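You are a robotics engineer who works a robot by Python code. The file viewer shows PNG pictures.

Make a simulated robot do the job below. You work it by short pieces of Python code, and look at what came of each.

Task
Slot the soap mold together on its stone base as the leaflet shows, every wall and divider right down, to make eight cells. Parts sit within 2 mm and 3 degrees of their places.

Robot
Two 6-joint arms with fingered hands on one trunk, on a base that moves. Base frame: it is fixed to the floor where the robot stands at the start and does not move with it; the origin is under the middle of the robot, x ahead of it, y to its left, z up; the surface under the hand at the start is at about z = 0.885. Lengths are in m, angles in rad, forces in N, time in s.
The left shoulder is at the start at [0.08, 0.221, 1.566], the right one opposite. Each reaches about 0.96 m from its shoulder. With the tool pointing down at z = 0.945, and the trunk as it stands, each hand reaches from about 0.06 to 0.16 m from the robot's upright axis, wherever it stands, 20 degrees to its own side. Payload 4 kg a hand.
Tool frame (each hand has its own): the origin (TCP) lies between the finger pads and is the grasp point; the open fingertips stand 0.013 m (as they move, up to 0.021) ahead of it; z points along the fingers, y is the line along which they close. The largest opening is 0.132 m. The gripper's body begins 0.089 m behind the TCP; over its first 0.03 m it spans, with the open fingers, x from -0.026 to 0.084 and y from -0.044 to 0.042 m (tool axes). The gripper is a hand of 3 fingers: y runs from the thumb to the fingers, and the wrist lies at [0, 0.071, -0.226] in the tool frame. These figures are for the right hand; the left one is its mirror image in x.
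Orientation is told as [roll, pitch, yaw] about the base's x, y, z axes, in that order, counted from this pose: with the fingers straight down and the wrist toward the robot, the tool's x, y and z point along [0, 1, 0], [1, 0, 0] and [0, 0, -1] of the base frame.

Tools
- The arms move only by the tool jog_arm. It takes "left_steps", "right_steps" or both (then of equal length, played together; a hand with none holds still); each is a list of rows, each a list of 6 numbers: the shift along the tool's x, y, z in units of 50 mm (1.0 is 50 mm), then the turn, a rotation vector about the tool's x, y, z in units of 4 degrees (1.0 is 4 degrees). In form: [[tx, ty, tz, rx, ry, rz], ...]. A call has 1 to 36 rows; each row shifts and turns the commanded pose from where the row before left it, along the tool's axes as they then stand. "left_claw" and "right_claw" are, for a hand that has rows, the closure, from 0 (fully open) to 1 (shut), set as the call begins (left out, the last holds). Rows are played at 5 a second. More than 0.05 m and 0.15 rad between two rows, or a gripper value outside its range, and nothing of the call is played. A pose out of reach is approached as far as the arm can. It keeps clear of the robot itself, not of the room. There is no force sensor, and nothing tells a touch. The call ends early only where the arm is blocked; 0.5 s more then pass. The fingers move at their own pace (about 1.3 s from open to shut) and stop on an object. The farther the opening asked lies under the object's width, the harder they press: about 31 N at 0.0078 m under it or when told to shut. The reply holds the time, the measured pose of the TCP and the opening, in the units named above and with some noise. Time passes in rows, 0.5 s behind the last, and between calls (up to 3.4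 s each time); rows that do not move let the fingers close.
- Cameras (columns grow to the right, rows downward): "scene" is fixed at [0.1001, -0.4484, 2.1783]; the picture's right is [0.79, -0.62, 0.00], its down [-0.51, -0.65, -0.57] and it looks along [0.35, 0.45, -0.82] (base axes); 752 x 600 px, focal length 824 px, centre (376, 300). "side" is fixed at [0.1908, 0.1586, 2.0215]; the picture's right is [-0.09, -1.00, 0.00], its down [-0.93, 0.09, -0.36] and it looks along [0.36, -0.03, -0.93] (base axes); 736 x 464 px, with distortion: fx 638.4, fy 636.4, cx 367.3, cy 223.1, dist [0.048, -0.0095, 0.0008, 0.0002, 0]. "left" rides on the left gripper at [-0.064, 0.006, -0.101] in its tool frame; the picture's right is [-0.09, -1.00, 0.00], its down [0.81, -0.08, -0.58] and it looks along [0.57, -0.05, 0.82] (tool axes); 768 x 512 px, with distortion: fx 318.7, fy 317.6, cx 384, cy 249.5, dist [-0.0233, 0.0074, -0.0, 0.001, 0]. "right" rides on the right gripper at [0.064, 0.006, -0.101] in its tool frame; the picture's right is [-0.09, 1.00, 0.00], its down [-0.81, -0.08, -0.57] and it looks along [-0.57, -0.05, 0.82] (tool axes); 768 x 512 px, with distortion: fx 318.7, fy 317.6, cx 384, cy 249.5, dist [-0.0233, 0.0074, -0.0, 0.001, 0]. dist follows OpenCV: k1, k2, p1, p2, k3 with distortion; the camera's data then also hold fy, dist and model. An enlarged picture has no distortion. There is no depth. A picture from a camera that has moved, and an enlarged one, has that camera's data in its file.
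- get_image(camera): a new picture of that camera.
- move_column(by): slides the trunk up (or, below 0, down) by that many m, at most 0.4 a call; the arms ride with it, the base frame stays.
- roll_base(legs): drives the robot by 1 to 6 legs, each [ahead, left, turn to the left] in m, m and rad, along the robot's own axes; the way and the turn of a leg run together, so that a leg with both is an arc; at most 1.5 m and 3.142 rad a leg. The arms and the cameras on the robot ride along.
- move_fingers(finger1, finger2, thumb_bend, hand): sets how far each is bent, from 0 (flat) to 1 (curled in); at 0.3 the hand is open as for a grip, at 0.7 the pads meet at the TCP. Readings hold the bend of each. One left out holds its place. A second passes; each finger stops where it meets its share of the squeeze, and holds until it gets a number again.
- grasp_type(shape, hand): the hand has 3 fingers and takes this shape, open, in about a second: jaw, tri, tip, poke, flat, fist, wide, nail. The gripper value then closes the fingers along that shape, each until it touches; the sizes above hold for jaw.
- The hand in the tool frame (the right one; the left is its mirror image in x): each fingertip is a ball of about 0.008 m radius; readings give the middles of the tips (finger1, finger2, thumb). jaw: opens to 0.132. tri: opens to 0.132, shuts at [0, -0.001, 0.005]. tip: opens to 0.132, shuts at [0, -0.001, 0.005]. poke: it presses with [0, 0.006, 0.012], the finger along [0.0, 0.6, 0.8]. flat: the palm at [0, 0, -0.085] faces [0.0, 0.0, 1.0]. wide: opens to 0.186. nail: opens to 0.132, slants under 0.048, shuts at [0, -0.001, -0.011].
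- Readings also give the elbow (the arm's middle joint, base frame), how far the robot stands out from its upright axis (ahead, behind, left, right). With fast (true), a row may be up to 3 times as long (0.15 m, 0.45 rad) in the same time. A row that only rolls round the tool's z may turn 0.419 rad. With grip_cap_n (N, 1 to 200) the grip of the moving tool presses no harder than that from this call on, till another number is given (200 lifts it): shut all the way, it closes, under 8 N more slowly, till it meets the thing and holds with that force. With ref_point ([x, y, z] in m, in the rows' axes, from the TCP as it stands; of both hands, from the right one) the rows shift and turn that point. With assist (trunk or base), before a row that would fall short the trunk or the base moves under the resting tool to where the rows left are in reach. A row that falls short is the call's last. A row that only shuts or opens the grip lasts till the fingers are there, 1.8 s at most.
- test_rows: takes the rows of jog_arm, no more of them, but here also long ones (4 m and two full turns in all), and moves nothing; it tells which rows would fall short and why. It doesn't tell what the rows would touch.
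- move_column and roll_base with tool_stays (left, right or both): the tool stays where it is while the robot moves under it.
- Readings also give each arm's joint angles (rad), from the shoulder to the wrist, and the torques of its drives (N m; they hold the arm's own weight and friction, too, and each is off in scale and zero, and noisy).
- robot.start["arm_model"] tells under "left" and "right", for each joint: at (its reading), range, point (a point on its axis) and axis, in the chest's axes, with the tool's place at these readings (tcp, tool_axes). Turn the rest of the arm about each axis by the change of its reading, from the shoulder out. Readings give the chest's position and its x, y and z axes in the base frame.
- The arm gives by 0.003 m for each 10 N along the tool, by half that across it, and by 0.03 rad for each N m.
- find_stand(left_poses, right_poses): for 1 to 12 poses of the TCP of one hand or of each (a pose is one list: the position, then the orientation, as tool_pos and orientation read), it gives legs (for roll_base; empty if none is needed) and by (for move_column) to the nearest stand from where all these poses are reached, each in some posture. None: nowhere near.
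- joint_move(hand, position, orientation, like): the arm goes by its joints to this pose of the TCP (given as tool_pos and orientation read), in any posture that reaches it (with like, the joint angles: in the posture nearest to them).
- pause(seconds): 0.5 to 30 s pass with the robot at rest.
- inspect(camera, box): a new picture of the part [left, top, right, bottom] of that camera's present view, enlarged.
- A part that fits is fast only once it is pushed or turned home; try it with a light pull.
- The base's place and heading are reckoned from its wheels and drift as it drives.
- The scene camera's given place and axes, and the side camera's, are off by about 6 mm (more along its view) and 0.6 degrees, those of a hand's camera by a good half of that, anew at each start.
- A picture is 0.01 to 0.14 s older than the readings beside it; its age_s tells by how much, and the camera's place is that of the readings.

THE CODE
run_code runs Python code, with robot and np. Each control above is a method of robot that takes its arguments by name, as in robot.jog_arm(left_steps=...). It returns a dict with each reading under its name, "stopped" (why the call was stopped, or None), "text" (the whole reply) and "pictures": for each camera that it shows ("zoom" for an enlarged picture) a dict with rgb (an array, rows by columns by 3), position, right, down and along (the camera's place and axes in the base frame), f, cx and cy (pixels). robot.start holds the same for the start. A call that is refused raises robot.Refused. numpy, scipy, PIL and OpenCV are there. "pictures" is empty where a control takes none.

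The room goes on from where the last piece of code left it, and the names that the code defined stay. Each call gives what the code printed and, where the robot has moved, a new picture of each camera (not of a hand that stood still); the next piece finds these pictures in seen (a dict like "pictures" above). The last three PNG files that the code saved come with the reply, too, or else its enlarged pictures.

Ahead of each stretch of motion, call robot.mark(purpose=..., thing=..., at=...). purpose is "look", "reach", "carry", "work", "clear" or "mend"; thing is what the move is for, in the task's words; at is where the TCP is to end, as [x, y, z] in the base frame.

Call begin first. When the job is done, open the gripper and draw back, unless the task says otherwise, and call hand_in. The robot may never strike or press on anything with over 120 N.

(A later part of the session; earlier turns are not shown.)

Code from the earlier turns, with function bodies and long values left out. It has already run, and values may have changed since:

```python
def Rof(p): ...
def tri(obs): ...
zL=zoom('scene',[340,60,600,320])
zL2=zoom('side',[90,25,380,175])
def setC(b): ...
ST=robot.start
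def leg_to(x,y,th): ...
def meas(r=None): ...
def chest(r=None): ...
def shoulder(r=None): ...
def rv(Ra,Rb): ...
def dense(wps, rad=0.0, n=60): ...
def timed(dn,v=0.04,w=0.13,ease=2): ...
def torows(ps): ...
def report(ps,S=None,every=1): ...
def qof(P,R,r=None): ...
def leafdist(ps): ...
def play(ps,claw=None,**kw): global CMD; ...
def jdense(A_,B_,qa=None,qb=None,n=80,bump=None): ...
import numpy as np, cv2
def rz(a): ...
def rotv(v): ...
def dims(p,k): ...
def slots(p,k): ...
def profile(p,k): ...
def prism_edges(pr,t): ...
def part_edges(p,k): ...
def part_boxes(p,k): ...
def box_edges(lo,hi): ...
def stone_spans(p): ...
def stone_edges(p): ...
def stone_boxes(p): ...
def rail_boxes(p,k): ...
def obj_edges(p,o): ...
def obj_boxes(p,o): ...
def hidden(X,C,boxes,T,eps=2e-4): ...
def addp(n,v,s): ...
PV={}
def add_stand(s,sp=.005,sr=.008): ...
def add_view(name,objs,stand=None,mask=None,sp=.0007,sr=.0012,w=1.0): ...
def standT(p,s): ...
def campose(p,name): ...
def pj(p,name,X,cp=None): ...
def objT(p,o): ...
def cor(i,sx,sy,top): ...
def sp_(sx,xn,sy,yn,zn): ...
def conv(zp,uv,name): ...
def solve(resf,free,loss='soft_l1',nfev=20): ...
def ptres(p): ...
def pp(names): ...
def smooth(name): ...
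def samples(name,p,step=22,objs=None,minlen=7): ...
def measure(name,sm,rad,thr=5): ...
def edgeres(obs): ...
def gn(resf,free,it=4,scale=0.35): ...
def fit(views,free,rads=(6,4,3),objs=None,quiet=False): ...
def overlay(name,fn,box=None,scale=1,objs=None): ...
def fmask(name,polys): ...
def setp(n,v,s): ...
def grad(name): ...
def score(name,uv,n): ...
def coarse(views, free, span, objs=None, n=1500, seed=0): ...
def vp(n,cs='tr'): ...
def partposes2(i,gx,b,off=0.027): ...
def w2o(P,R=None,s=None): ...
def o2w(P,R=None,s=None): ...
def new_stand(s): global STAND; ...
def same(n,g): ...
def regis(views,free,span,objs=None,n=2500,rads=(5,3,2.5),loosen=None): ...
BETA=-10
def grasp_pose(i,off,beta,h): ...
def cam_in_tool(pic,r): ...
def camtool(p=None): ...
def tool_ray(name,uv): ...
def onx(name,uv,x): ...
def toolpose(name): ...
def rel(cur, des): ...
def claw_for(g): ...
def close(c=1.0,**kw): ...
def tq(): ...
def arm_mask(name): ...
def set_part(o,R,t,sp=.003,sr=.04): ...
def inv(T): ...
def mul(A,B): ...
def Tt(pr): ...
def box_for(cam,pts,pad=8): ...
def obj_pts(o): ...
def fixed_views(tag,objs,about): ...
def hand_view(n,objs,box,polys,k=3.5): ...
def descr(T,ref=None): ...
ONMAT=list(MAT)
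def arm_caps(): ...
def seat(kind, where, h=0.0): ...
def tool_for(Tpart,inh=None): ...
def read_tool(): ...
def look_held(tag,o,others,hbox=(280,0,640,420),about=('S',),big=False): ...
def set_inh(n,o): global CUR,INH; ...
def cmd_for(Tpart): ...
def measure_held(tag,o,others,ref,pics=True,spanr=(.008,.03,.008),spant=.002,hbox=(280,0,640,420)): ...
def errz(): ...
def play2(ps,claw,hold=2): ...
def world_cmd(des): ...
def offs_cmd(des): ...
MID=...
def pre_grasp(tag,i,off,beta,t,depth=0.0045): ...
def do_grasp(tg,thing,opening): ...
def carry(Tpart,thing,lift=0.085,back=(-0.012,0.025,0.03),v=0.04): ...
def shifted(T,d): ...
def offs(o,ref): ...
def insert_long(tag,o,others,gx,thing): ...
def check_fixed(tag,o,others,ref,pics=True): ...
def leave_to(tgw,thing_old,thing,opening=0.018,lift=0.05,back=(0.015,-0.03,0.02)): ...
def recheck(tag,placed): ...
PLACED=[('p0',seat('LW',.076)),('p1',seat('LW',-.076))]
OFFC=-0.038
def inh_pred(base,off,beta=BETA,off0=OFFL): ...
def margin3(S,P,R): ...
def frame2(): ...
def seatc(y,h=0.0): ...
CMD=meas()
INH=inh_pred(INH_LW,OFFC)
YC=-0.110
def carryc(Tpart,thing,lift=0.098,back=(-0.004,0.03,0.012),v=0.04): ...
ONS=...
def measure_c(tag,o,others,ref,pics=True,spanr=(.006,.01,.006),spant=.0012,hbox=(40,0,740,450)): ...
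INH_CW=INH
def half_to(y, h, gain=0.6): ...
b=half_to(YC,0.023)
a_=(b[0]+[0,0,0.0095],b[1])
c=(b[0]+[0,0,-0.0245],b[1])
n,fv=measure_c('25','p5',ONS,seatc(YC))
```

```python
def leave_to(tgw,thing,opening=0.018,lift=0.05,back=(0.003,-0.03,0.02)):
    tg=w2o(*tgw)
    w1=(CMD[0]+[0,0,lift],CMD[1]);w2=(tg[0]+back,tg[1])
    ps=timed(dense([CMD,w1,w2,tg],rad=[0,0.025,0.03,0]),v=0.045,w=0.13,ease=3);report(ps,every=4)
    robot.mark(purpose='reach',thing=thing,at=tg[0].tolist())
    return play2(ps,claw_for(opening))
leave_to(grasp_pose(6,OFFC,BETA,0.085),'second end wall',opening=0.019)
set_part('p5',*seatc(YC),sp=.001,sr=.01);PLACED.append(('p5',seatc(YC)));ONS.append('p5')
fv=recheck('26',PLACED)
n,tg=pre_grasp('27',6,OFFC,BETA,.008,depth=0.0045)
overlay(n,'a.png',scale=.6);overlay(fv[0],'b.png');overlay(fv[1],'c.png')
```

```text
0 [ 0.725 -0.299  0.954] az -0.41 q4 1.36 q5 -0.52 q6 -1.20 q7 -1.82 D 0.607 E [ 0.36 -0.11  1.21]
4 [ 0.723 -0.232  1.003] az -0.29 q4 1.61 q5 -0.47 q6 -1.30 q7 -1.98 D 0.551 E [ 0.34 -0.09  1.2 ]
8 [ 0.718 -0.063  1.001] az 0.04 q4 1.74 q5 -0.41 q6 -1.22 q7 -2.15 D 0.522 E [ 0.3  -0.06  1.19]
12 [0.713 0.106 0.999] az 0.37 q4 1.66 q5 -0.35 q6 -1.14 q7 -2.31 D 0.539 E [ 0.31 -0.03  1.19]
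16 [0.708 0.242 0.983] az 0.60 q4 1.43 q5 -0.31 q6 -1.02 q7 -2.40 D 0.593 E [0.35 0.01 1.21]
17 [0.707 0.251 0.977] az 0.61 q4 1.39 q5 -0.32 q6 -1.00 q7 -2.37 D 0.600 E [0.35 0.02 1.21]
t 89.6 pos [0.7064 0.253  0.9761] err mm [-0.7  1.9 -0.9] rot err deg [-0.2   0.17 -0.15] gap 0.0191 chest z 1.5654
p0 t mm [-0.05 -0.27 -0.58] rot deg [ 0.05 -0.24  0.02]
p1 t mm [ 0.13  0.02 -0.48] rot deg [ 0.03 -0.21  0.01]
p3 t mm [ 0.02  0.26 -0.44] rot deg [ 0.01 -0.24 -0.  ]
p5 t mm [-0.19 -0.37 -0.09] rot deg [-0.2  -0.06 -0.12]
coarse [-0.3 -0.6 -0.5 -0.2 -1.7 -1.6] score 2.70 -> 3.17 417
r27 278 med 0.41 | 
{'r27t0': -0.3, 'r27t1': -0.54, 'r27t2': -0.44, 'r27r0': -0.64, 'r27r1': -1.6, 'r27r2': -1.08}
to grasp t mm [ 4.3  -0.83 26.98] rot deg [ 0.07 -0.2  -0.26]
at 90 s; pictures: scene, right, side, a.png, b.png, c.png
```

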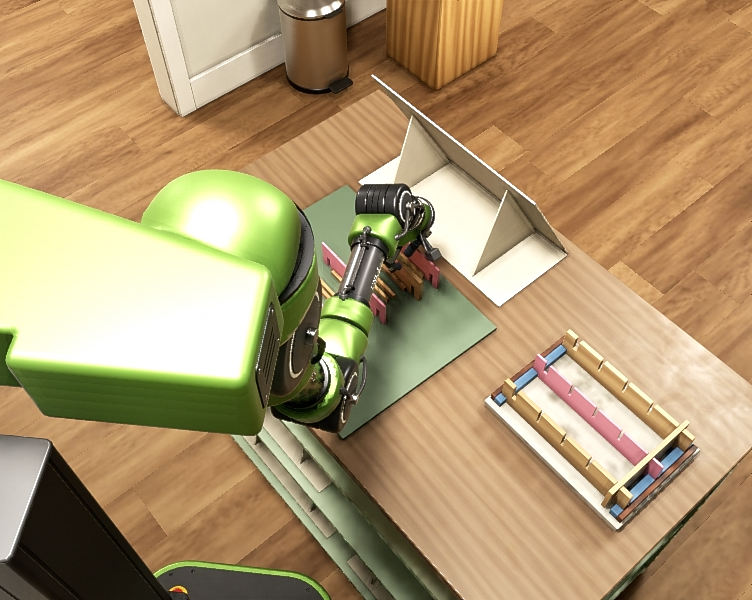

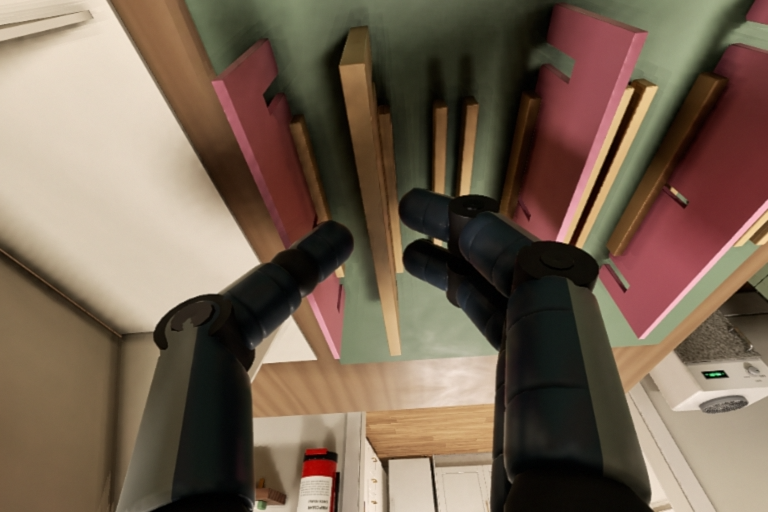

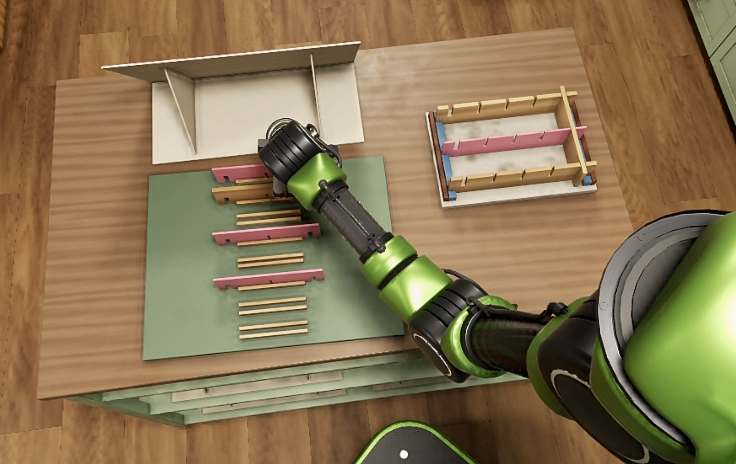

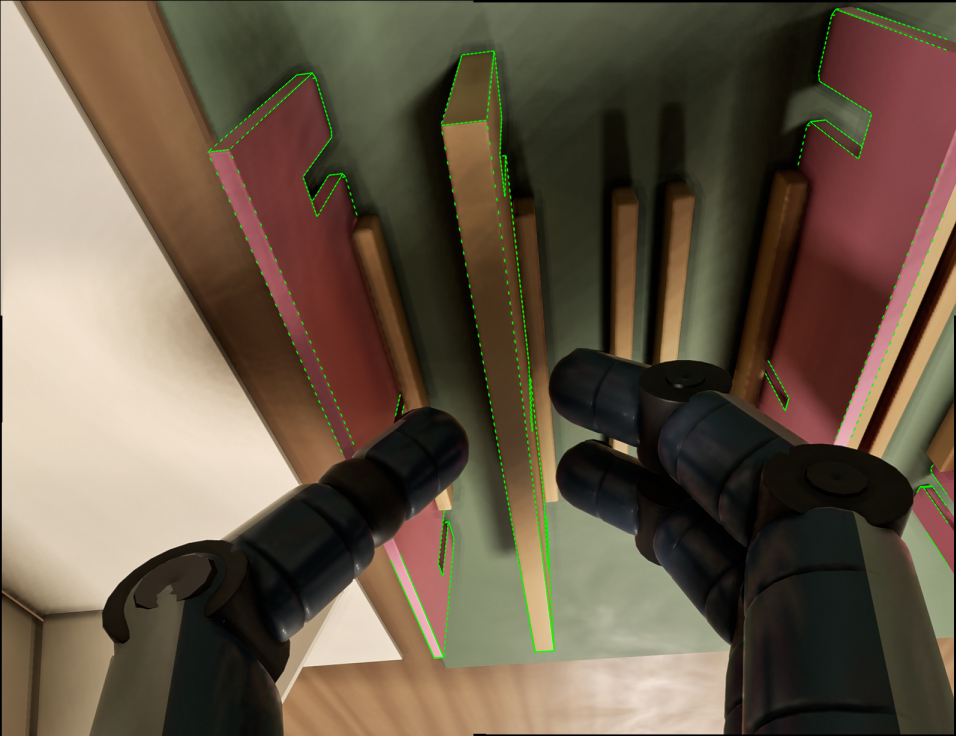

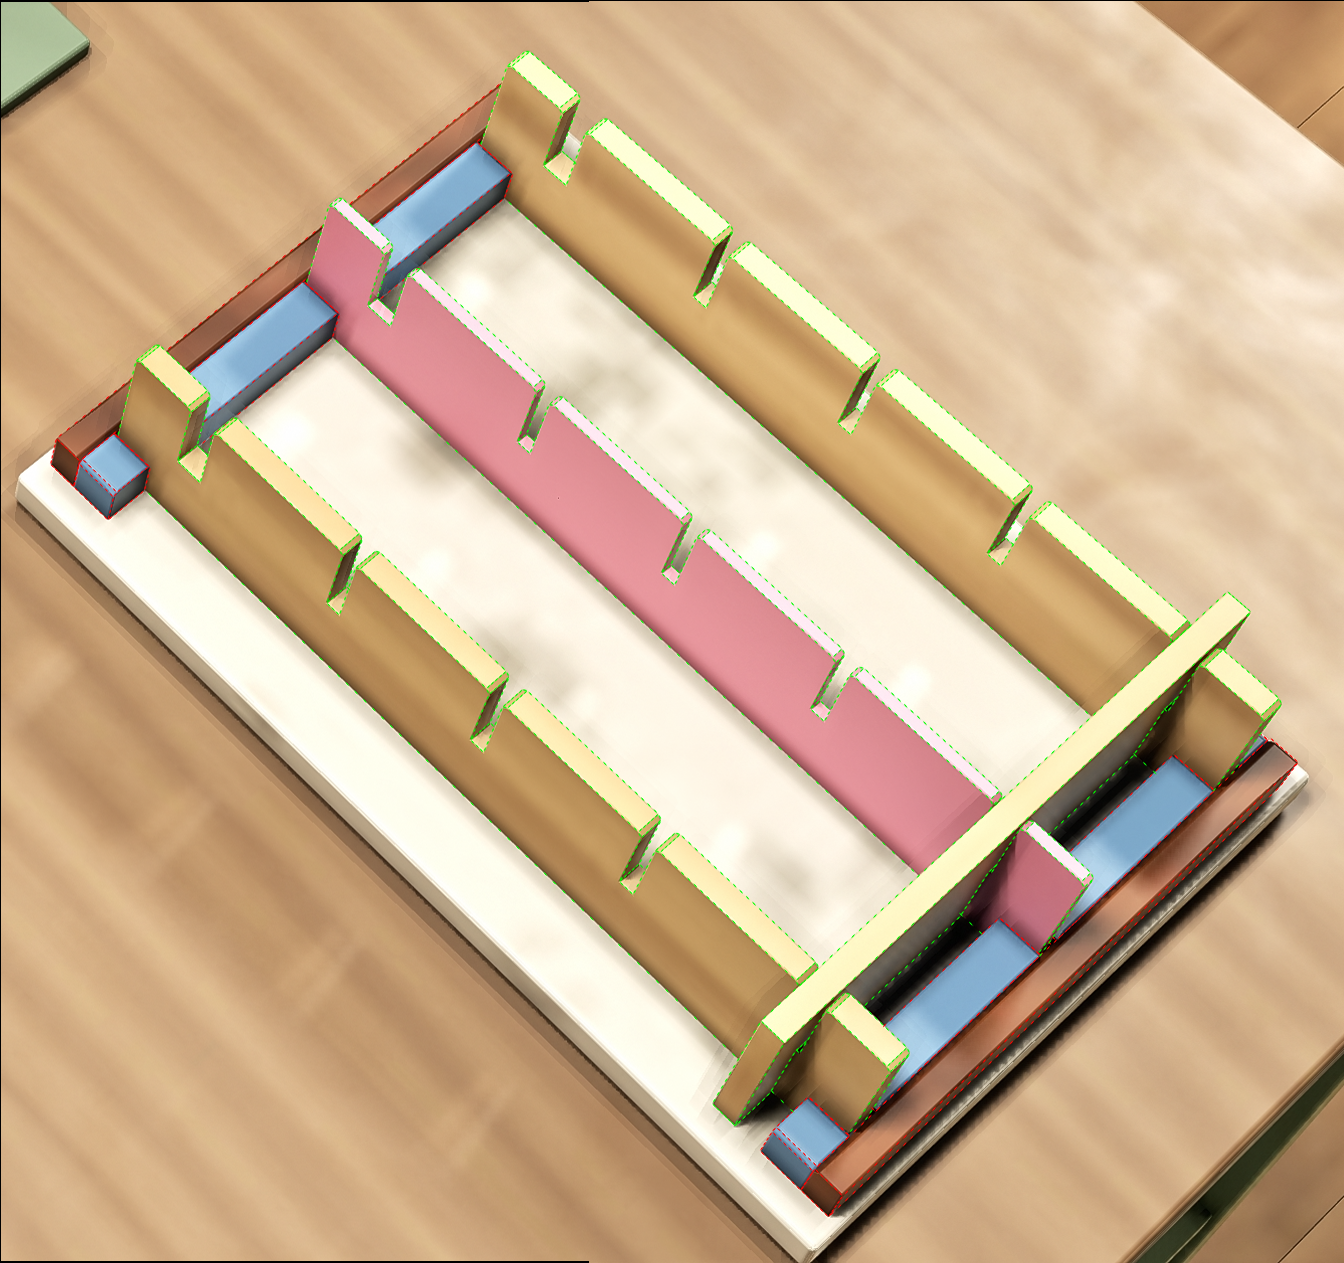

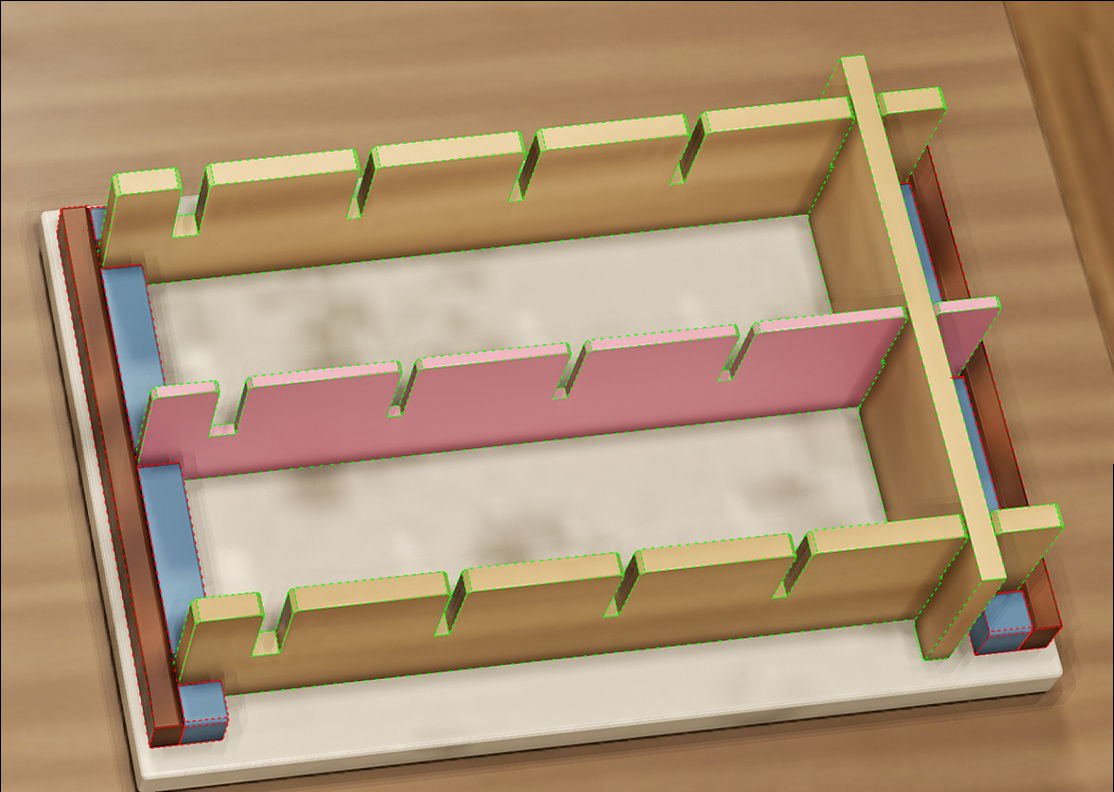

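```python
S2=shifted(objT(PV,'S'),[-0.00015,0,-0.00045])
PLACED[-1]=('p5',seatc(-0.110))
do_grasp(tg,'second end wall',0.0155)
INH=INH_CW;ONMAT.remove('m6');YC=0.110
if 0.003<ST['right_finger_gap']<0.009:
    carryc(seatc(YC,0.068),'second end wall',back=(-0.002,0.03,0.014))
    n,fv=measure_c('28','p6',ONS,seatc(YC),spanr=(.02,.025,.015),spant=.002)
```

```text
t 91.0 pos [0.709  0.2513 0.9482] err mm [ 1.1 -0.2 -1.5] rot err deg [-0.06  0.23 -0.1 ] gap 0.0154 chest z 1.5654
[[0.0127, 0.0161, 0.006], [-0.0114, 0.0163, 0.0057], [0.0005, -0.0164, 0.0041]] [ 0.54 12.42  0.83  7.88 -0.05  0.43 -0.11]
t 92.4 pos [0.7066 0.2517 0.9479] gap 0.0037 [[0.0114, 0.0081, 0.0047], [-0.0122, 0.0076, 0.0045], [-0.0001, -0.01, 0.0029]]
[ 0.64 13.77  0.65  9.12 -0.14  0.66 -0.1 ]
0 [0.708 0.251 0.95 ] az 0.61 q4 1.30 q5 -0.33 q6 -0.91 q7 -2.35 D 0.617 E [0.36 0.02 1.21]
3 [0.708 0.251 1.009] az 0.61 q4 1.48 q5 -0.30 q6 -1.08 q7 -2.41 D 0.581 E [0.35 0.02 1.21]
6 [0.71  0.19  1.046] az 0.54 q4 1.67 q5 -0.41 q6 -1.28 q7 -2.21 D 0.538 E [ 0.34 -0.    1.2 ]
9 [0.712 0.118 1.043] az 0.44 q4 1.73 q5 -0.53 q6 -1.42 q7 -1.97 D 0.523 E [ 0.33 -0.02  1.2 ]
12 [0.714 0.045 1.041] az 0.32 q4 1.75 q5 -0.60 q6 -1.56 q7 -1.77 D 0.518 E [ 0.33 -0.03  1.2 ]
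15 [ 0.717 -0.027  1.038] az 0.19 q4 1.73 q5 -0.64 q6 -1.69 q7 -1.58 D 0.523 E [ 0.33 -0.04  1.2 ]
18 [ 0.719 -0.078  1.023] az 0.07 q4 1.69 q5 -0.63 q6 -1.66 q7 -1.55 D 0.533 E [ 0.33 -0.05  1.2 ]
t 96.6 pos [ 0.7172 -0.0784  1.0229] err mm [-2.3 -0.1 -0.5] rot err deg [-0.1   0.03  0.13] gap 0.0045 chest z 1.5647
[[0.0114, 0.0081, 0.0047], [-0.0122, 0.0076, 0.0045], [-0.0001, -0.01, 0.0029]] [-0.26 10.41  0.5   7.93 -0.29  0.05 -0.07] [0.71, 0.127, 0.0, 1.703, -0.628, -1.658, -1.562]
coarse [-1.6 -0.3 -0.6  2.3 -1.   2. ] score 1.73 -> 3.49 795
r28 545 med 0.41 | 
coarse [ 1.2  0.   0.7  8.   5.2 -7.8] score 2.20 -> 3.57 189
coarse [ 0.  -0.  -0.  -0.2  0.   0.1] score 3.57 -> 3.59 190
r28 74 med 0.36 | sc28 51 med 0.32 | 
POSE t mm [ 0.27 -1.13 66.56] rot deg [-0.31  0.47 -0.42] sd [0.23, 0.17, 0.43, 3.0, 2.62, 0.89]
{'r28t0': -1.26, 'r28t1': -0.06, 'r28t2': -0.54, 'r28r0': 1.27, 'r28r1': 0.44, 'r28r2': 1.34}
in-hand change t mm [-0.04  1.39  0.36] rot deg [-0.29  0.57 -0.45]
at 97 s; pictures: scene, right, side, a.png, b.png, c.png
```

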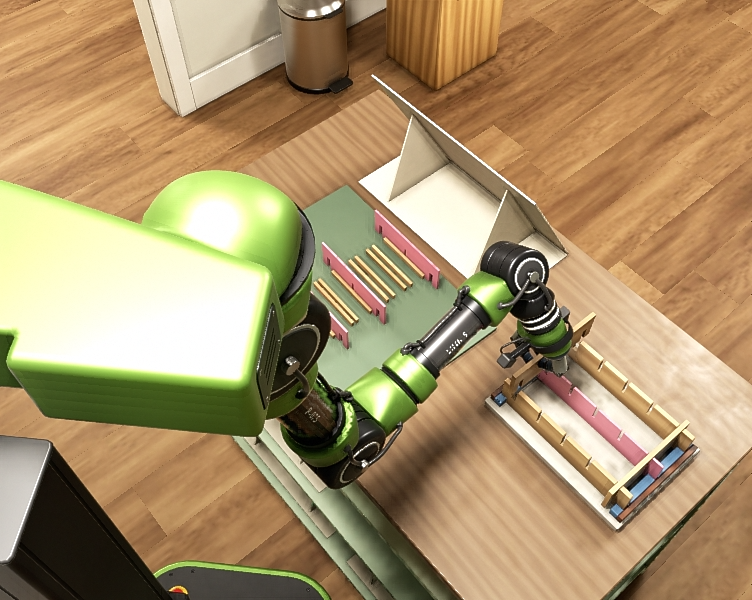

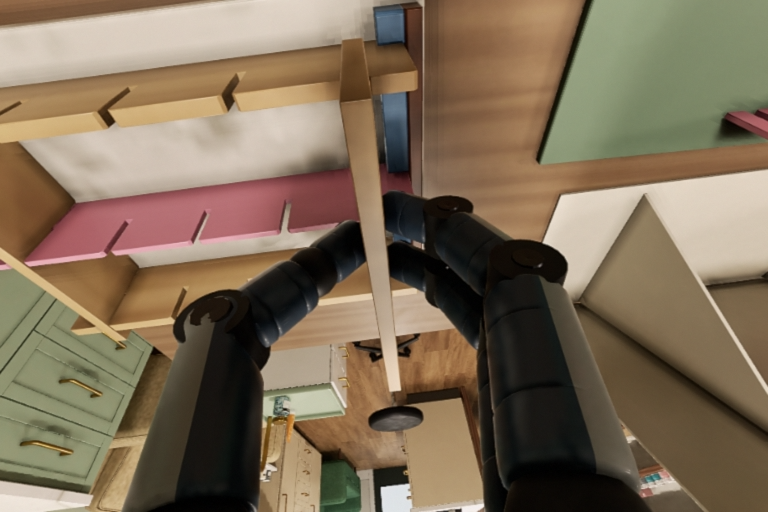

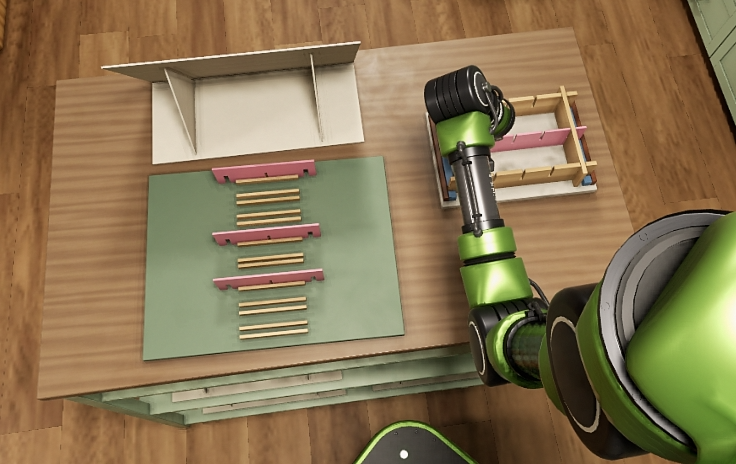

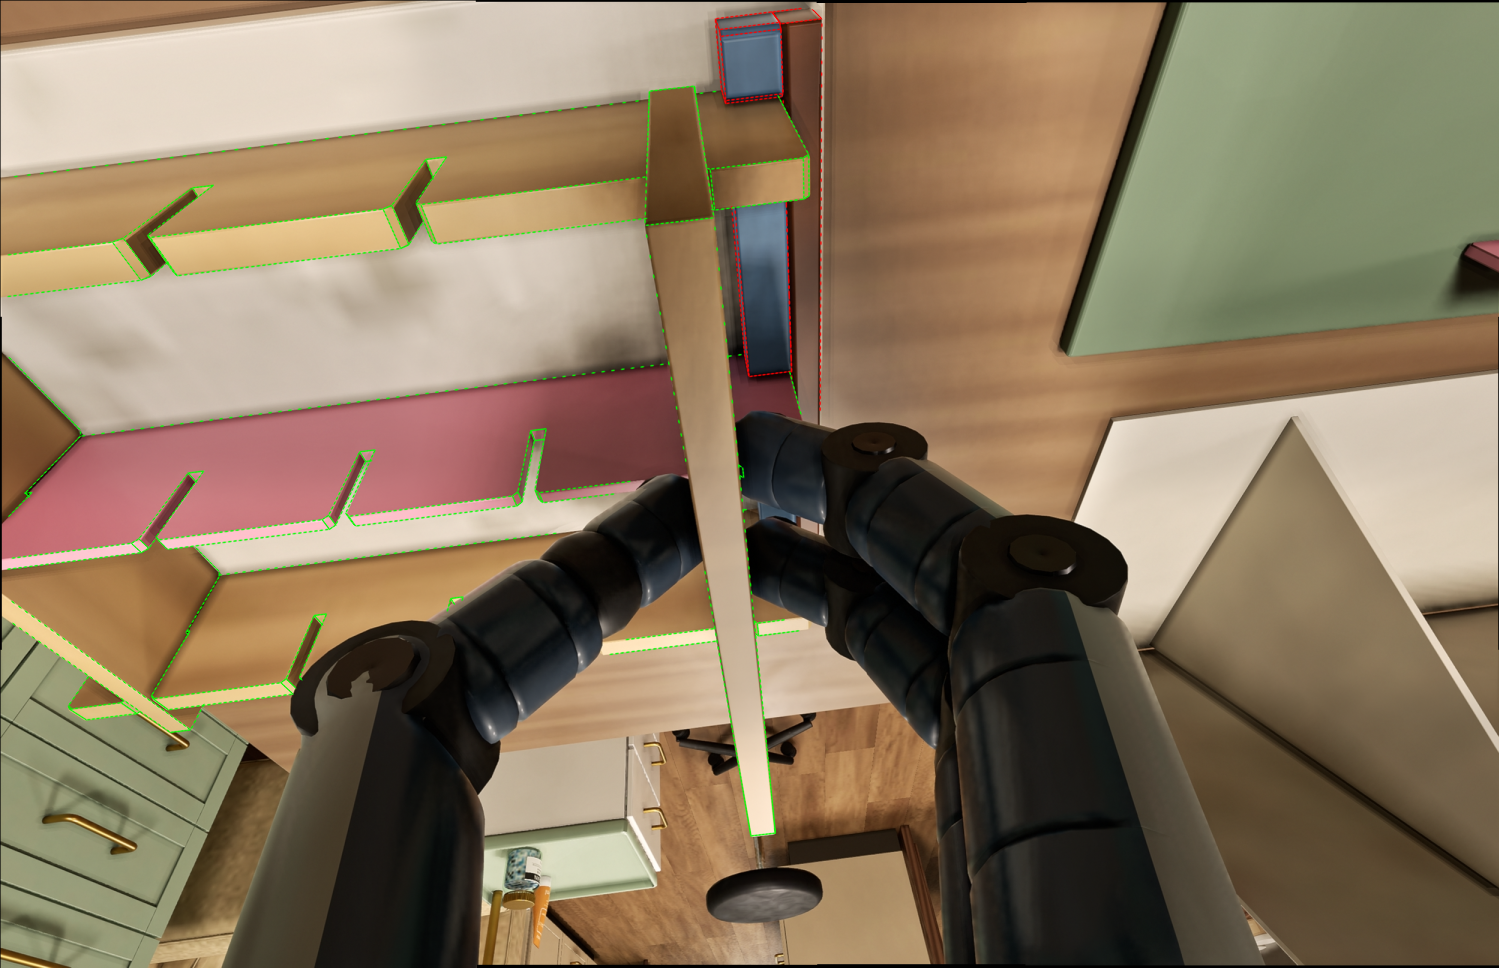

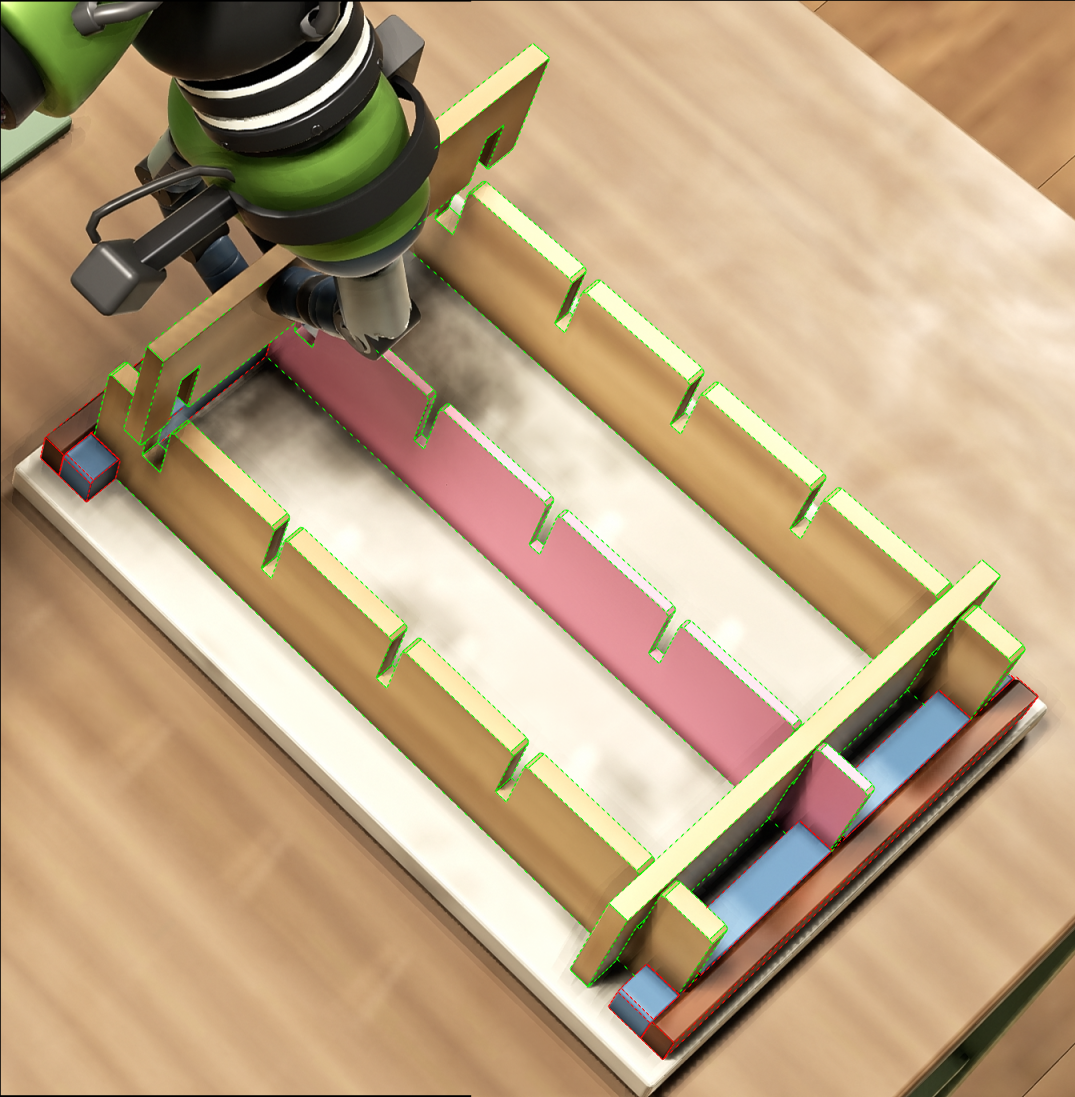

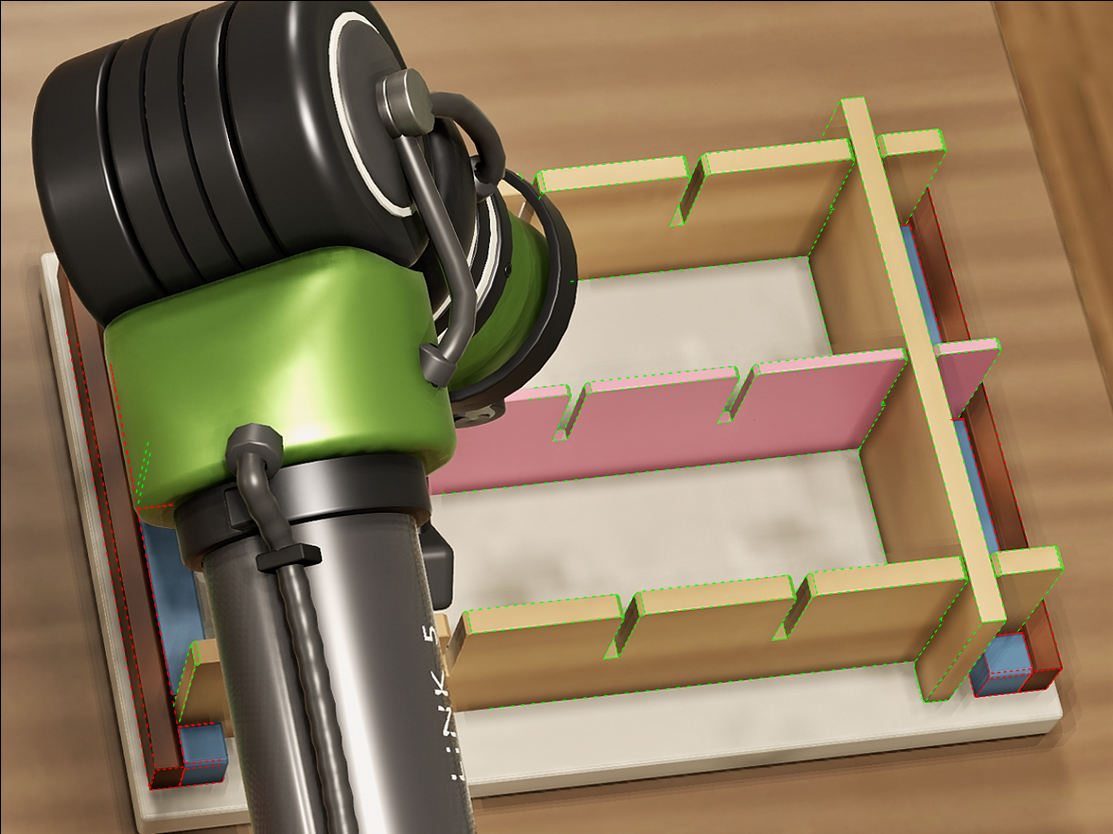

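```python
def insert_c1(tag,o,y,thing):
    robot.mark(purpose='carry',thing=thing,at=cmd_for(seatc(y))[0].tolist())
    e0=errz()
    a_=cmd_for(seatc(y,0.0625));b=cmd_for(seatc(y,0.054));c=cmd_for(seatc(y,0.0345))
    r=play(timed(dense([CMD,a_,b]),v=0.003,w=0.008,ease=0));print(tq())
    if errz()>0.0015: print('held up');measure_c(tag,o,ONS,seatc(y),spanr=(.03,.02,.01),spant=.003);return False
    r=play(timed(dense([CMD,c]),v=0.007,ease=0));print(tq())
    measure_c(tag,o,ONS,seatc(y),pics=False)
    t,a=offs(o,seatc(y))
    ok=abs(t[0]+a[1]*.52)+abs(a[2])*1.33<1.3 and abs(t[1])<1.0 and t[2]<36.5 and abs(a[0])<.7 and abs(a[1])<.8
    if not ok: print('not lined up')
    return ok
def insert_c2(tag,o,y):
    b=half_to(y,0.023);a_=(b[0]+[0,0,0.0095],b[1]);c=(b[0]+[0,0,-0.0245],b[1])
    r=play(timed(dense([CMD,a_,b]),v=0.003,w=0.008,ease=0));print(tq())
    if errz()<0.0015:
        r=play(timed(dense([CMD,c]),v=0.006,ease=0));print(tq())
    else: print('held up')
    return measure_c(tag,o,ONS,seatc(y))
if insert_c1('29','p6',YC,'second end wall'): insert_c2('30','p6',YC)
```

```text
t 98.2 pos [ 0.7206 -0.0772  1.0097] err mm [ 0.3  0.6 -0.9] rot err deg [-0.15  0.22  0.17] gap 0.0045 chest z 1.5647
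[ 0.73 10.69  0.69  8.01 -0.19  0.18 -0.06]
t 99.4 pos [ 0.7197 -0.0773  0.9913] err mm [-0.6  0.5  0.2] rot err deg [-0.15  0.22  0.17] gap 0.0037 chest z 1.5647
[ 0.57 10.54  0.77  7.94 -0.24  0.22 -0.06]
coarse [-1.2  0.6  0.6  1.5  1.   1.1] score 2.02 -> 3.54 842
r29 578 med 0.44 | 
coarse [ 0.3  0.2 -1.   1.5  0.1  0.1] score 3.44 -> 3.52 183
coarse [-0.1 -0.   0.6  0.  -2.5  0.2] score 3.51 -> 3.53 180
r29 75 med 0.39 | sc29 47 med 0.27 | 
POSE t mm [-0.38  0.34 34.7 ] rot deg [0.01 0.12 0.09] sd [0.23, 0.16, 0.36, 2.97, 2.51, 0.86]
{'r29t0': -1.14, 'r29t1': 0.76, 'r29t2': 0.46, 'r29r0': 0.73, 'r29r1': 1.05, 'r29r2': 0.83}
in-hand change t mm [-0.03 -0.01  0.38] rot deg [0.09 0.1  0.01]
t 100.6 pos [ 0.7189 -0.0777  0.9777] err mm [-1.1  0.3 -1.7] rot err deg [-0.08  0.21  0.22] gap 0.0037 chest z 1.5647
[ 0.5  10.3   0.69  8.13 -0.22  0.18 -0.09]
t 102.1 pos [ 0.7192 -0.0778  0.9554] err mm [-0.8  0.2  0.5] rot err deg [-0.08  0.04  0.03] gap 0.0043 chest z 1.5642
[ 0.28  8.42  0.53  6.26  0.08  0.04 -0.12]
coarse [-0.3 -0.4 -0.6  3.1 -0.1  1.4] score 2.04 -> 3.51 765
r30 515 med 0.40 | 
coarse [-0.3 -0.3 -0.4  4.2  7.1 -3.9] score 2.76 -> 3.45 167
coarse [ 0.6  0.1 -0.5  2.1 -3.9 -1.2] score 3.41 -> 3.46 169
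r30 76 med 0.54 | sc30 34 med 0.40 | 
POSE t mm [-0.61  0.74 -0.48] rot deg [-0.04  0.39 -0.16] sd [0.33, 0.2, 0.44, 3.45, 3.37, 0.99]
{'r30t0': -0.24, 'r30t1': -0.24, 'r30t2': -0.59, 'r30r0': 1.61, 'r30r1': 0.4, 'r30r2': 1.79}
in-hand change t mm [ 0.02  0.22 -0.75] rot deg [-0.2   0.36 -0.21]
at 102 s; pictures: scene, right, side, a.png, b.png, c.png
```

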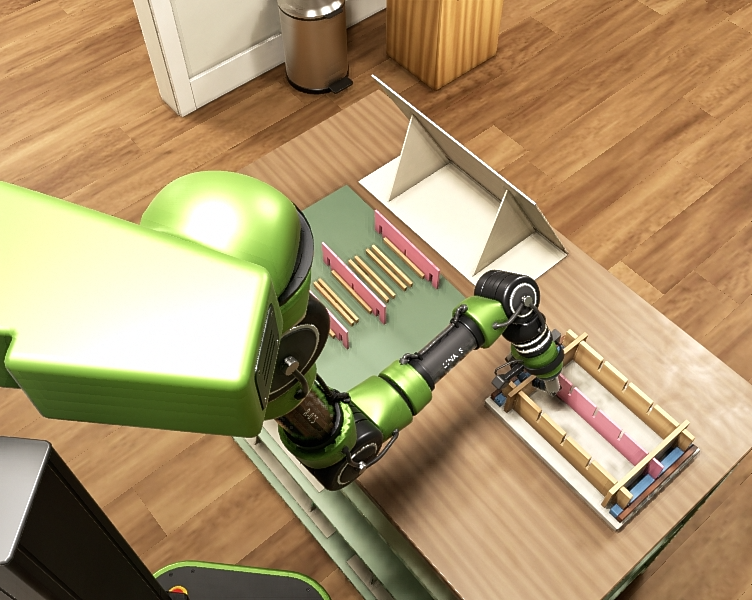

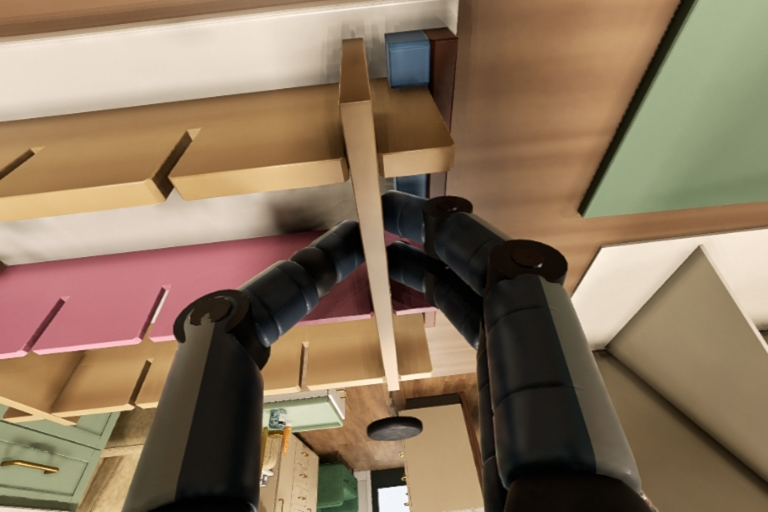

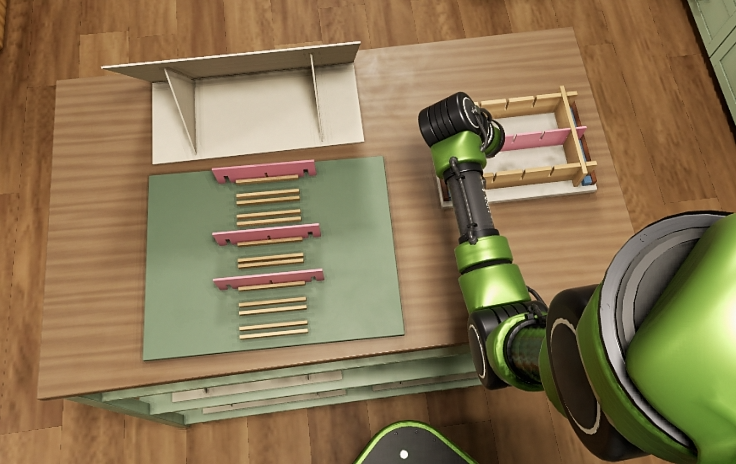

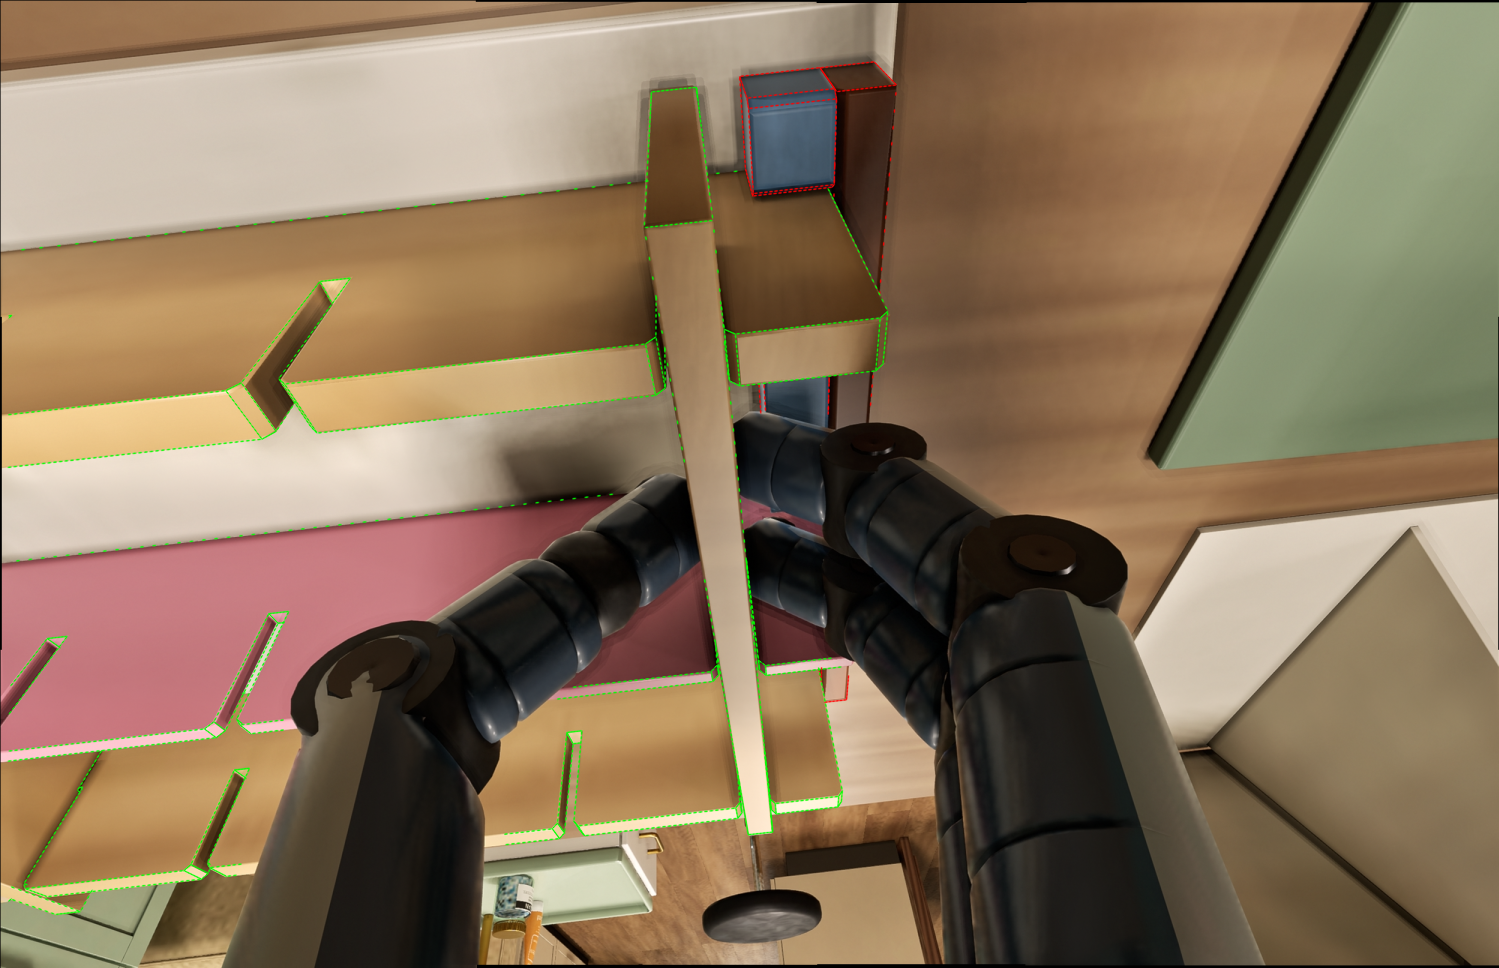

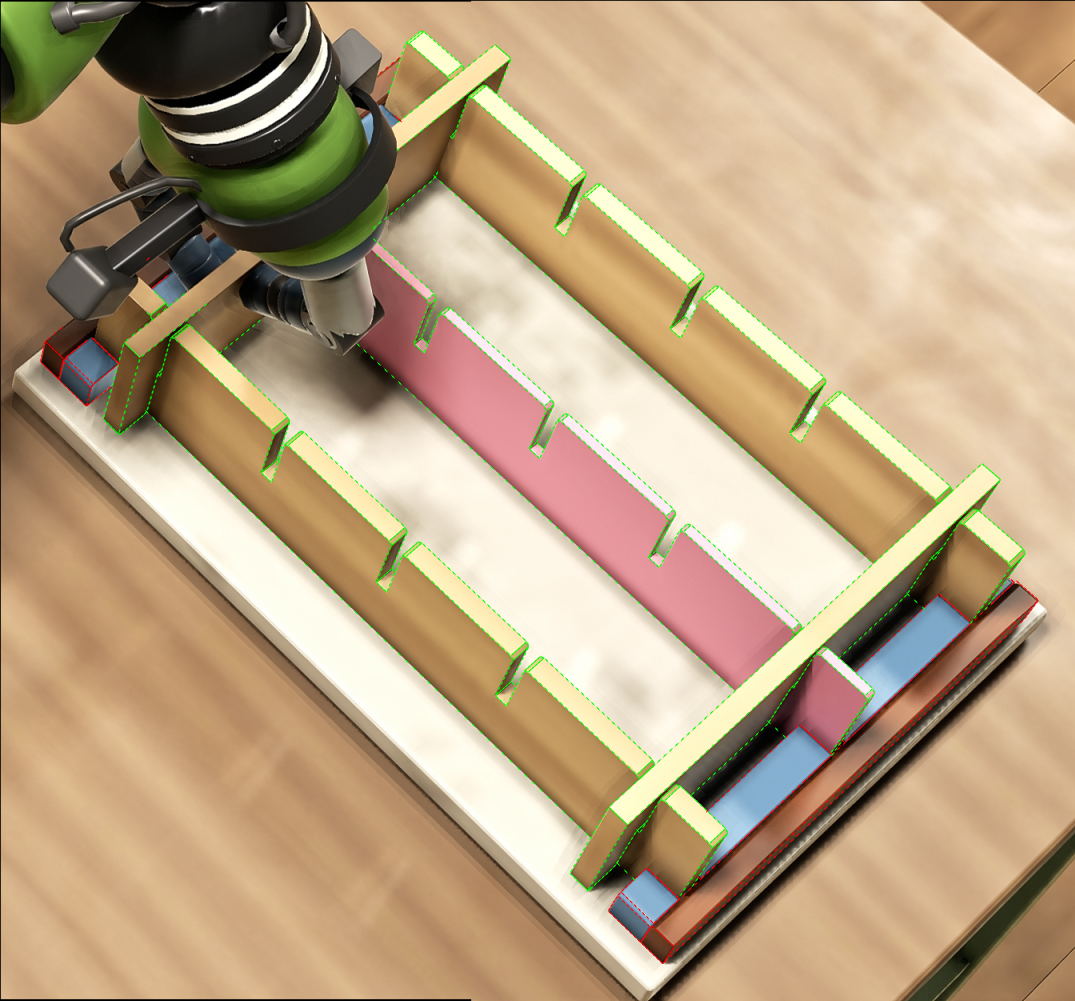

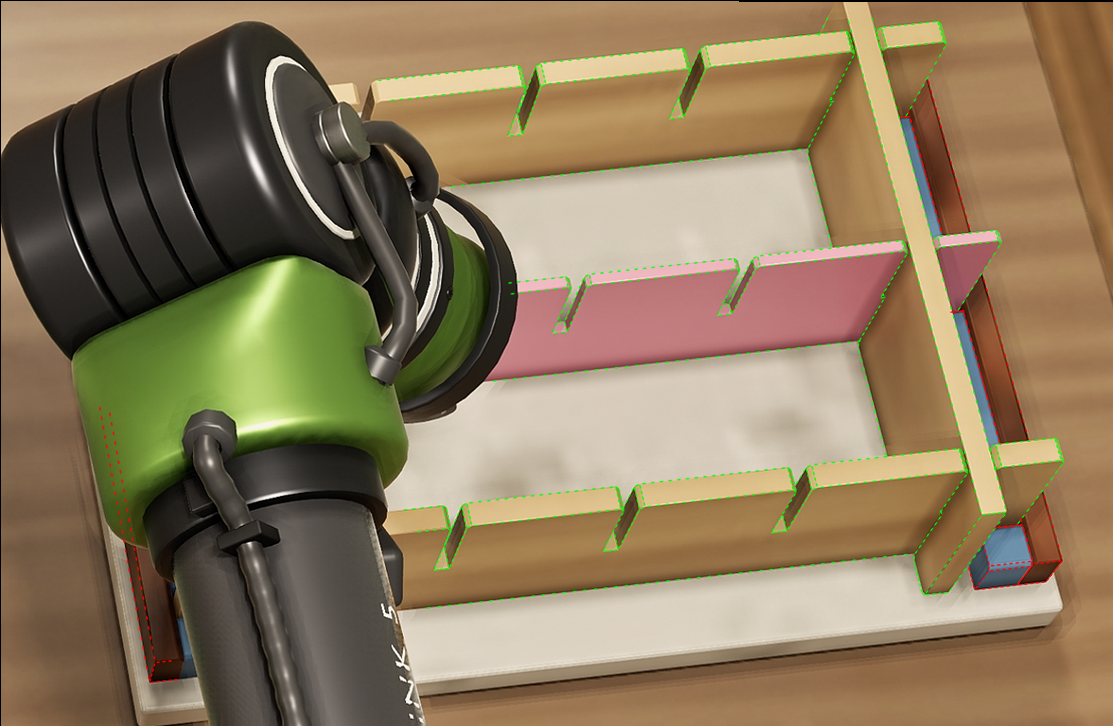

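```python
def calpic(z,cam):
    c=dict(z);R=Rof(z);C=np.array(z['position'])+R@[PV[k] for k in vp(cam,'t')];R=R@rotv([PV[k] for k in vp(cam,'r')])
    c.update(position=C,right=R[:,0],down=R[:,1],along=R[:,2]);return c
a_,b_=calpic(zL,'scene'),calpic(zL2,'side')
SUP=[tri([(a_,(384,497)),(b_,(589,335))])[0],tri([(a_,(460,302)),(b_,(560,113))])[0],tri([(a_,(527,332)),(b_,(685,83))])[0]]
print(SUP)
leave_to(grasp_pose(7,OFFC,BETA,0.085),'first cross divider',opening=0.019)
set_part('p6',*seatc(YC),sp=.001,sr=.01);PLACED.append(('p6',seatc(YC)));ONS.append('p6')
fv=recheck('31',PLACED)
def pre_grasp(tag,i,off,beta,t,depth=0.0045):
    n=hand_view('r'+tag,ONMAT,[200,0,760,400],MID,k=3)
    regis([n],vp(n),[.002]*3+[.003]*3,loosen=.002,n=3000);pp(vp(n))
    cur=toolpose(n);g=grasp_pose(i,off,beta,0.06-depth);g=(g[0]+g[1]@[0,0.0005,0],g[1])
    print('to grasp',descr(Tt(g),Tt(cur)))
    return n,rel(cur,g)
n,tg=pre_grasp('32',7,OFFC,BETA,.004,depth=0.006)
overlay(n,'a.png',scale=.6);overlay(fv[1],'c.png')
```

```text
[array([0.8235, 0.1854, 0.888 ]), array([0.882 , 0.188 , 1.0897]), array([0.8578, 0.1041, 1.1454])]
0 [ 0.72  -0.078  0.955] az 0.08 q4 1.50 q5 -0.64 q6 -1.50 q7 -1.44 D 0.576 E [ 0.33 -0.05  1.2 ]
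4 [ 0.724 -0.038  1.004] az 0.16 q4 1.65 q5 -0.62 q6 -1.53 q7 -1.62 D 0.543 E [ 0.33 -0.05  1.2 ]
8 [0.735 0.057 1.001] az 0.31 q4 1.61 q5 -0.55 q6 -1.33 q7 -1.89 D 0.552 E [ 0.33 -0.03  1.2 ]
12 [0.745 0.152 0.999] az 0.43 q4 1.50 q5 -0.40 q6 -1.13 q7 -2.21 D 0.577 E [ 0.35 -0.01  1.21]
16 [0.751 0.242 0.983] az 0.54 q4 1.27 q5 -0.28 q6 -0.96 q7 -2.44 D 0.622 E [0.39 0.03 1.22]
17 [0.75  0.251 0.977] az 0.56 q4 1.24 q5 -0.30 q6 -0.94 q7 -2.41 D 0.628 E [0.39 0.03 1.23]
t 107.2 pos [0.75   0.2514 0.9765] err mm [-0.1  0.9 -0.5] rot err deg [ 0.03  0.17 -0.16] gap 0.0204 chest z 1.565
p0 t mm [ 0.01 -0.19 -0.52] rot deg [ 0.07 -0.24 -0.03]
p1 t mm [ 0.17  0.12 -0.46] rot deg [ 0.05 -0.21 -0.01]
p3 t mm [ 0.11  0.11 -0.45] rot deg [ 0.03 -0.25 -0.03]
p5 t mm [-0.17 -0.14 -0.04] rot deg [ 0.01 -0.07 -0.12]
p6 t mm [-0.36  0.33 -0.02] rot deg [-0.04  0.26 -0.13]
coarse [-0.8 -1.9 -0.1  1.  -0.8  0.3] score 2.06 -> 3.46 365
r32 237 med 0.41 | 
{'r32t0': -0.73, 'r32t1': -2.01, 'r32t2': -0.3, 'r32r0': 1.74, 'r32r1': 0.31, 'r32r2': 0.19}
to grasp t mm [ 4.28  0.12 29.33] rot deg [ 0.11  0.14 -0.18]
at 107 s; pictures: scene, right, side, a.png, c.png
```

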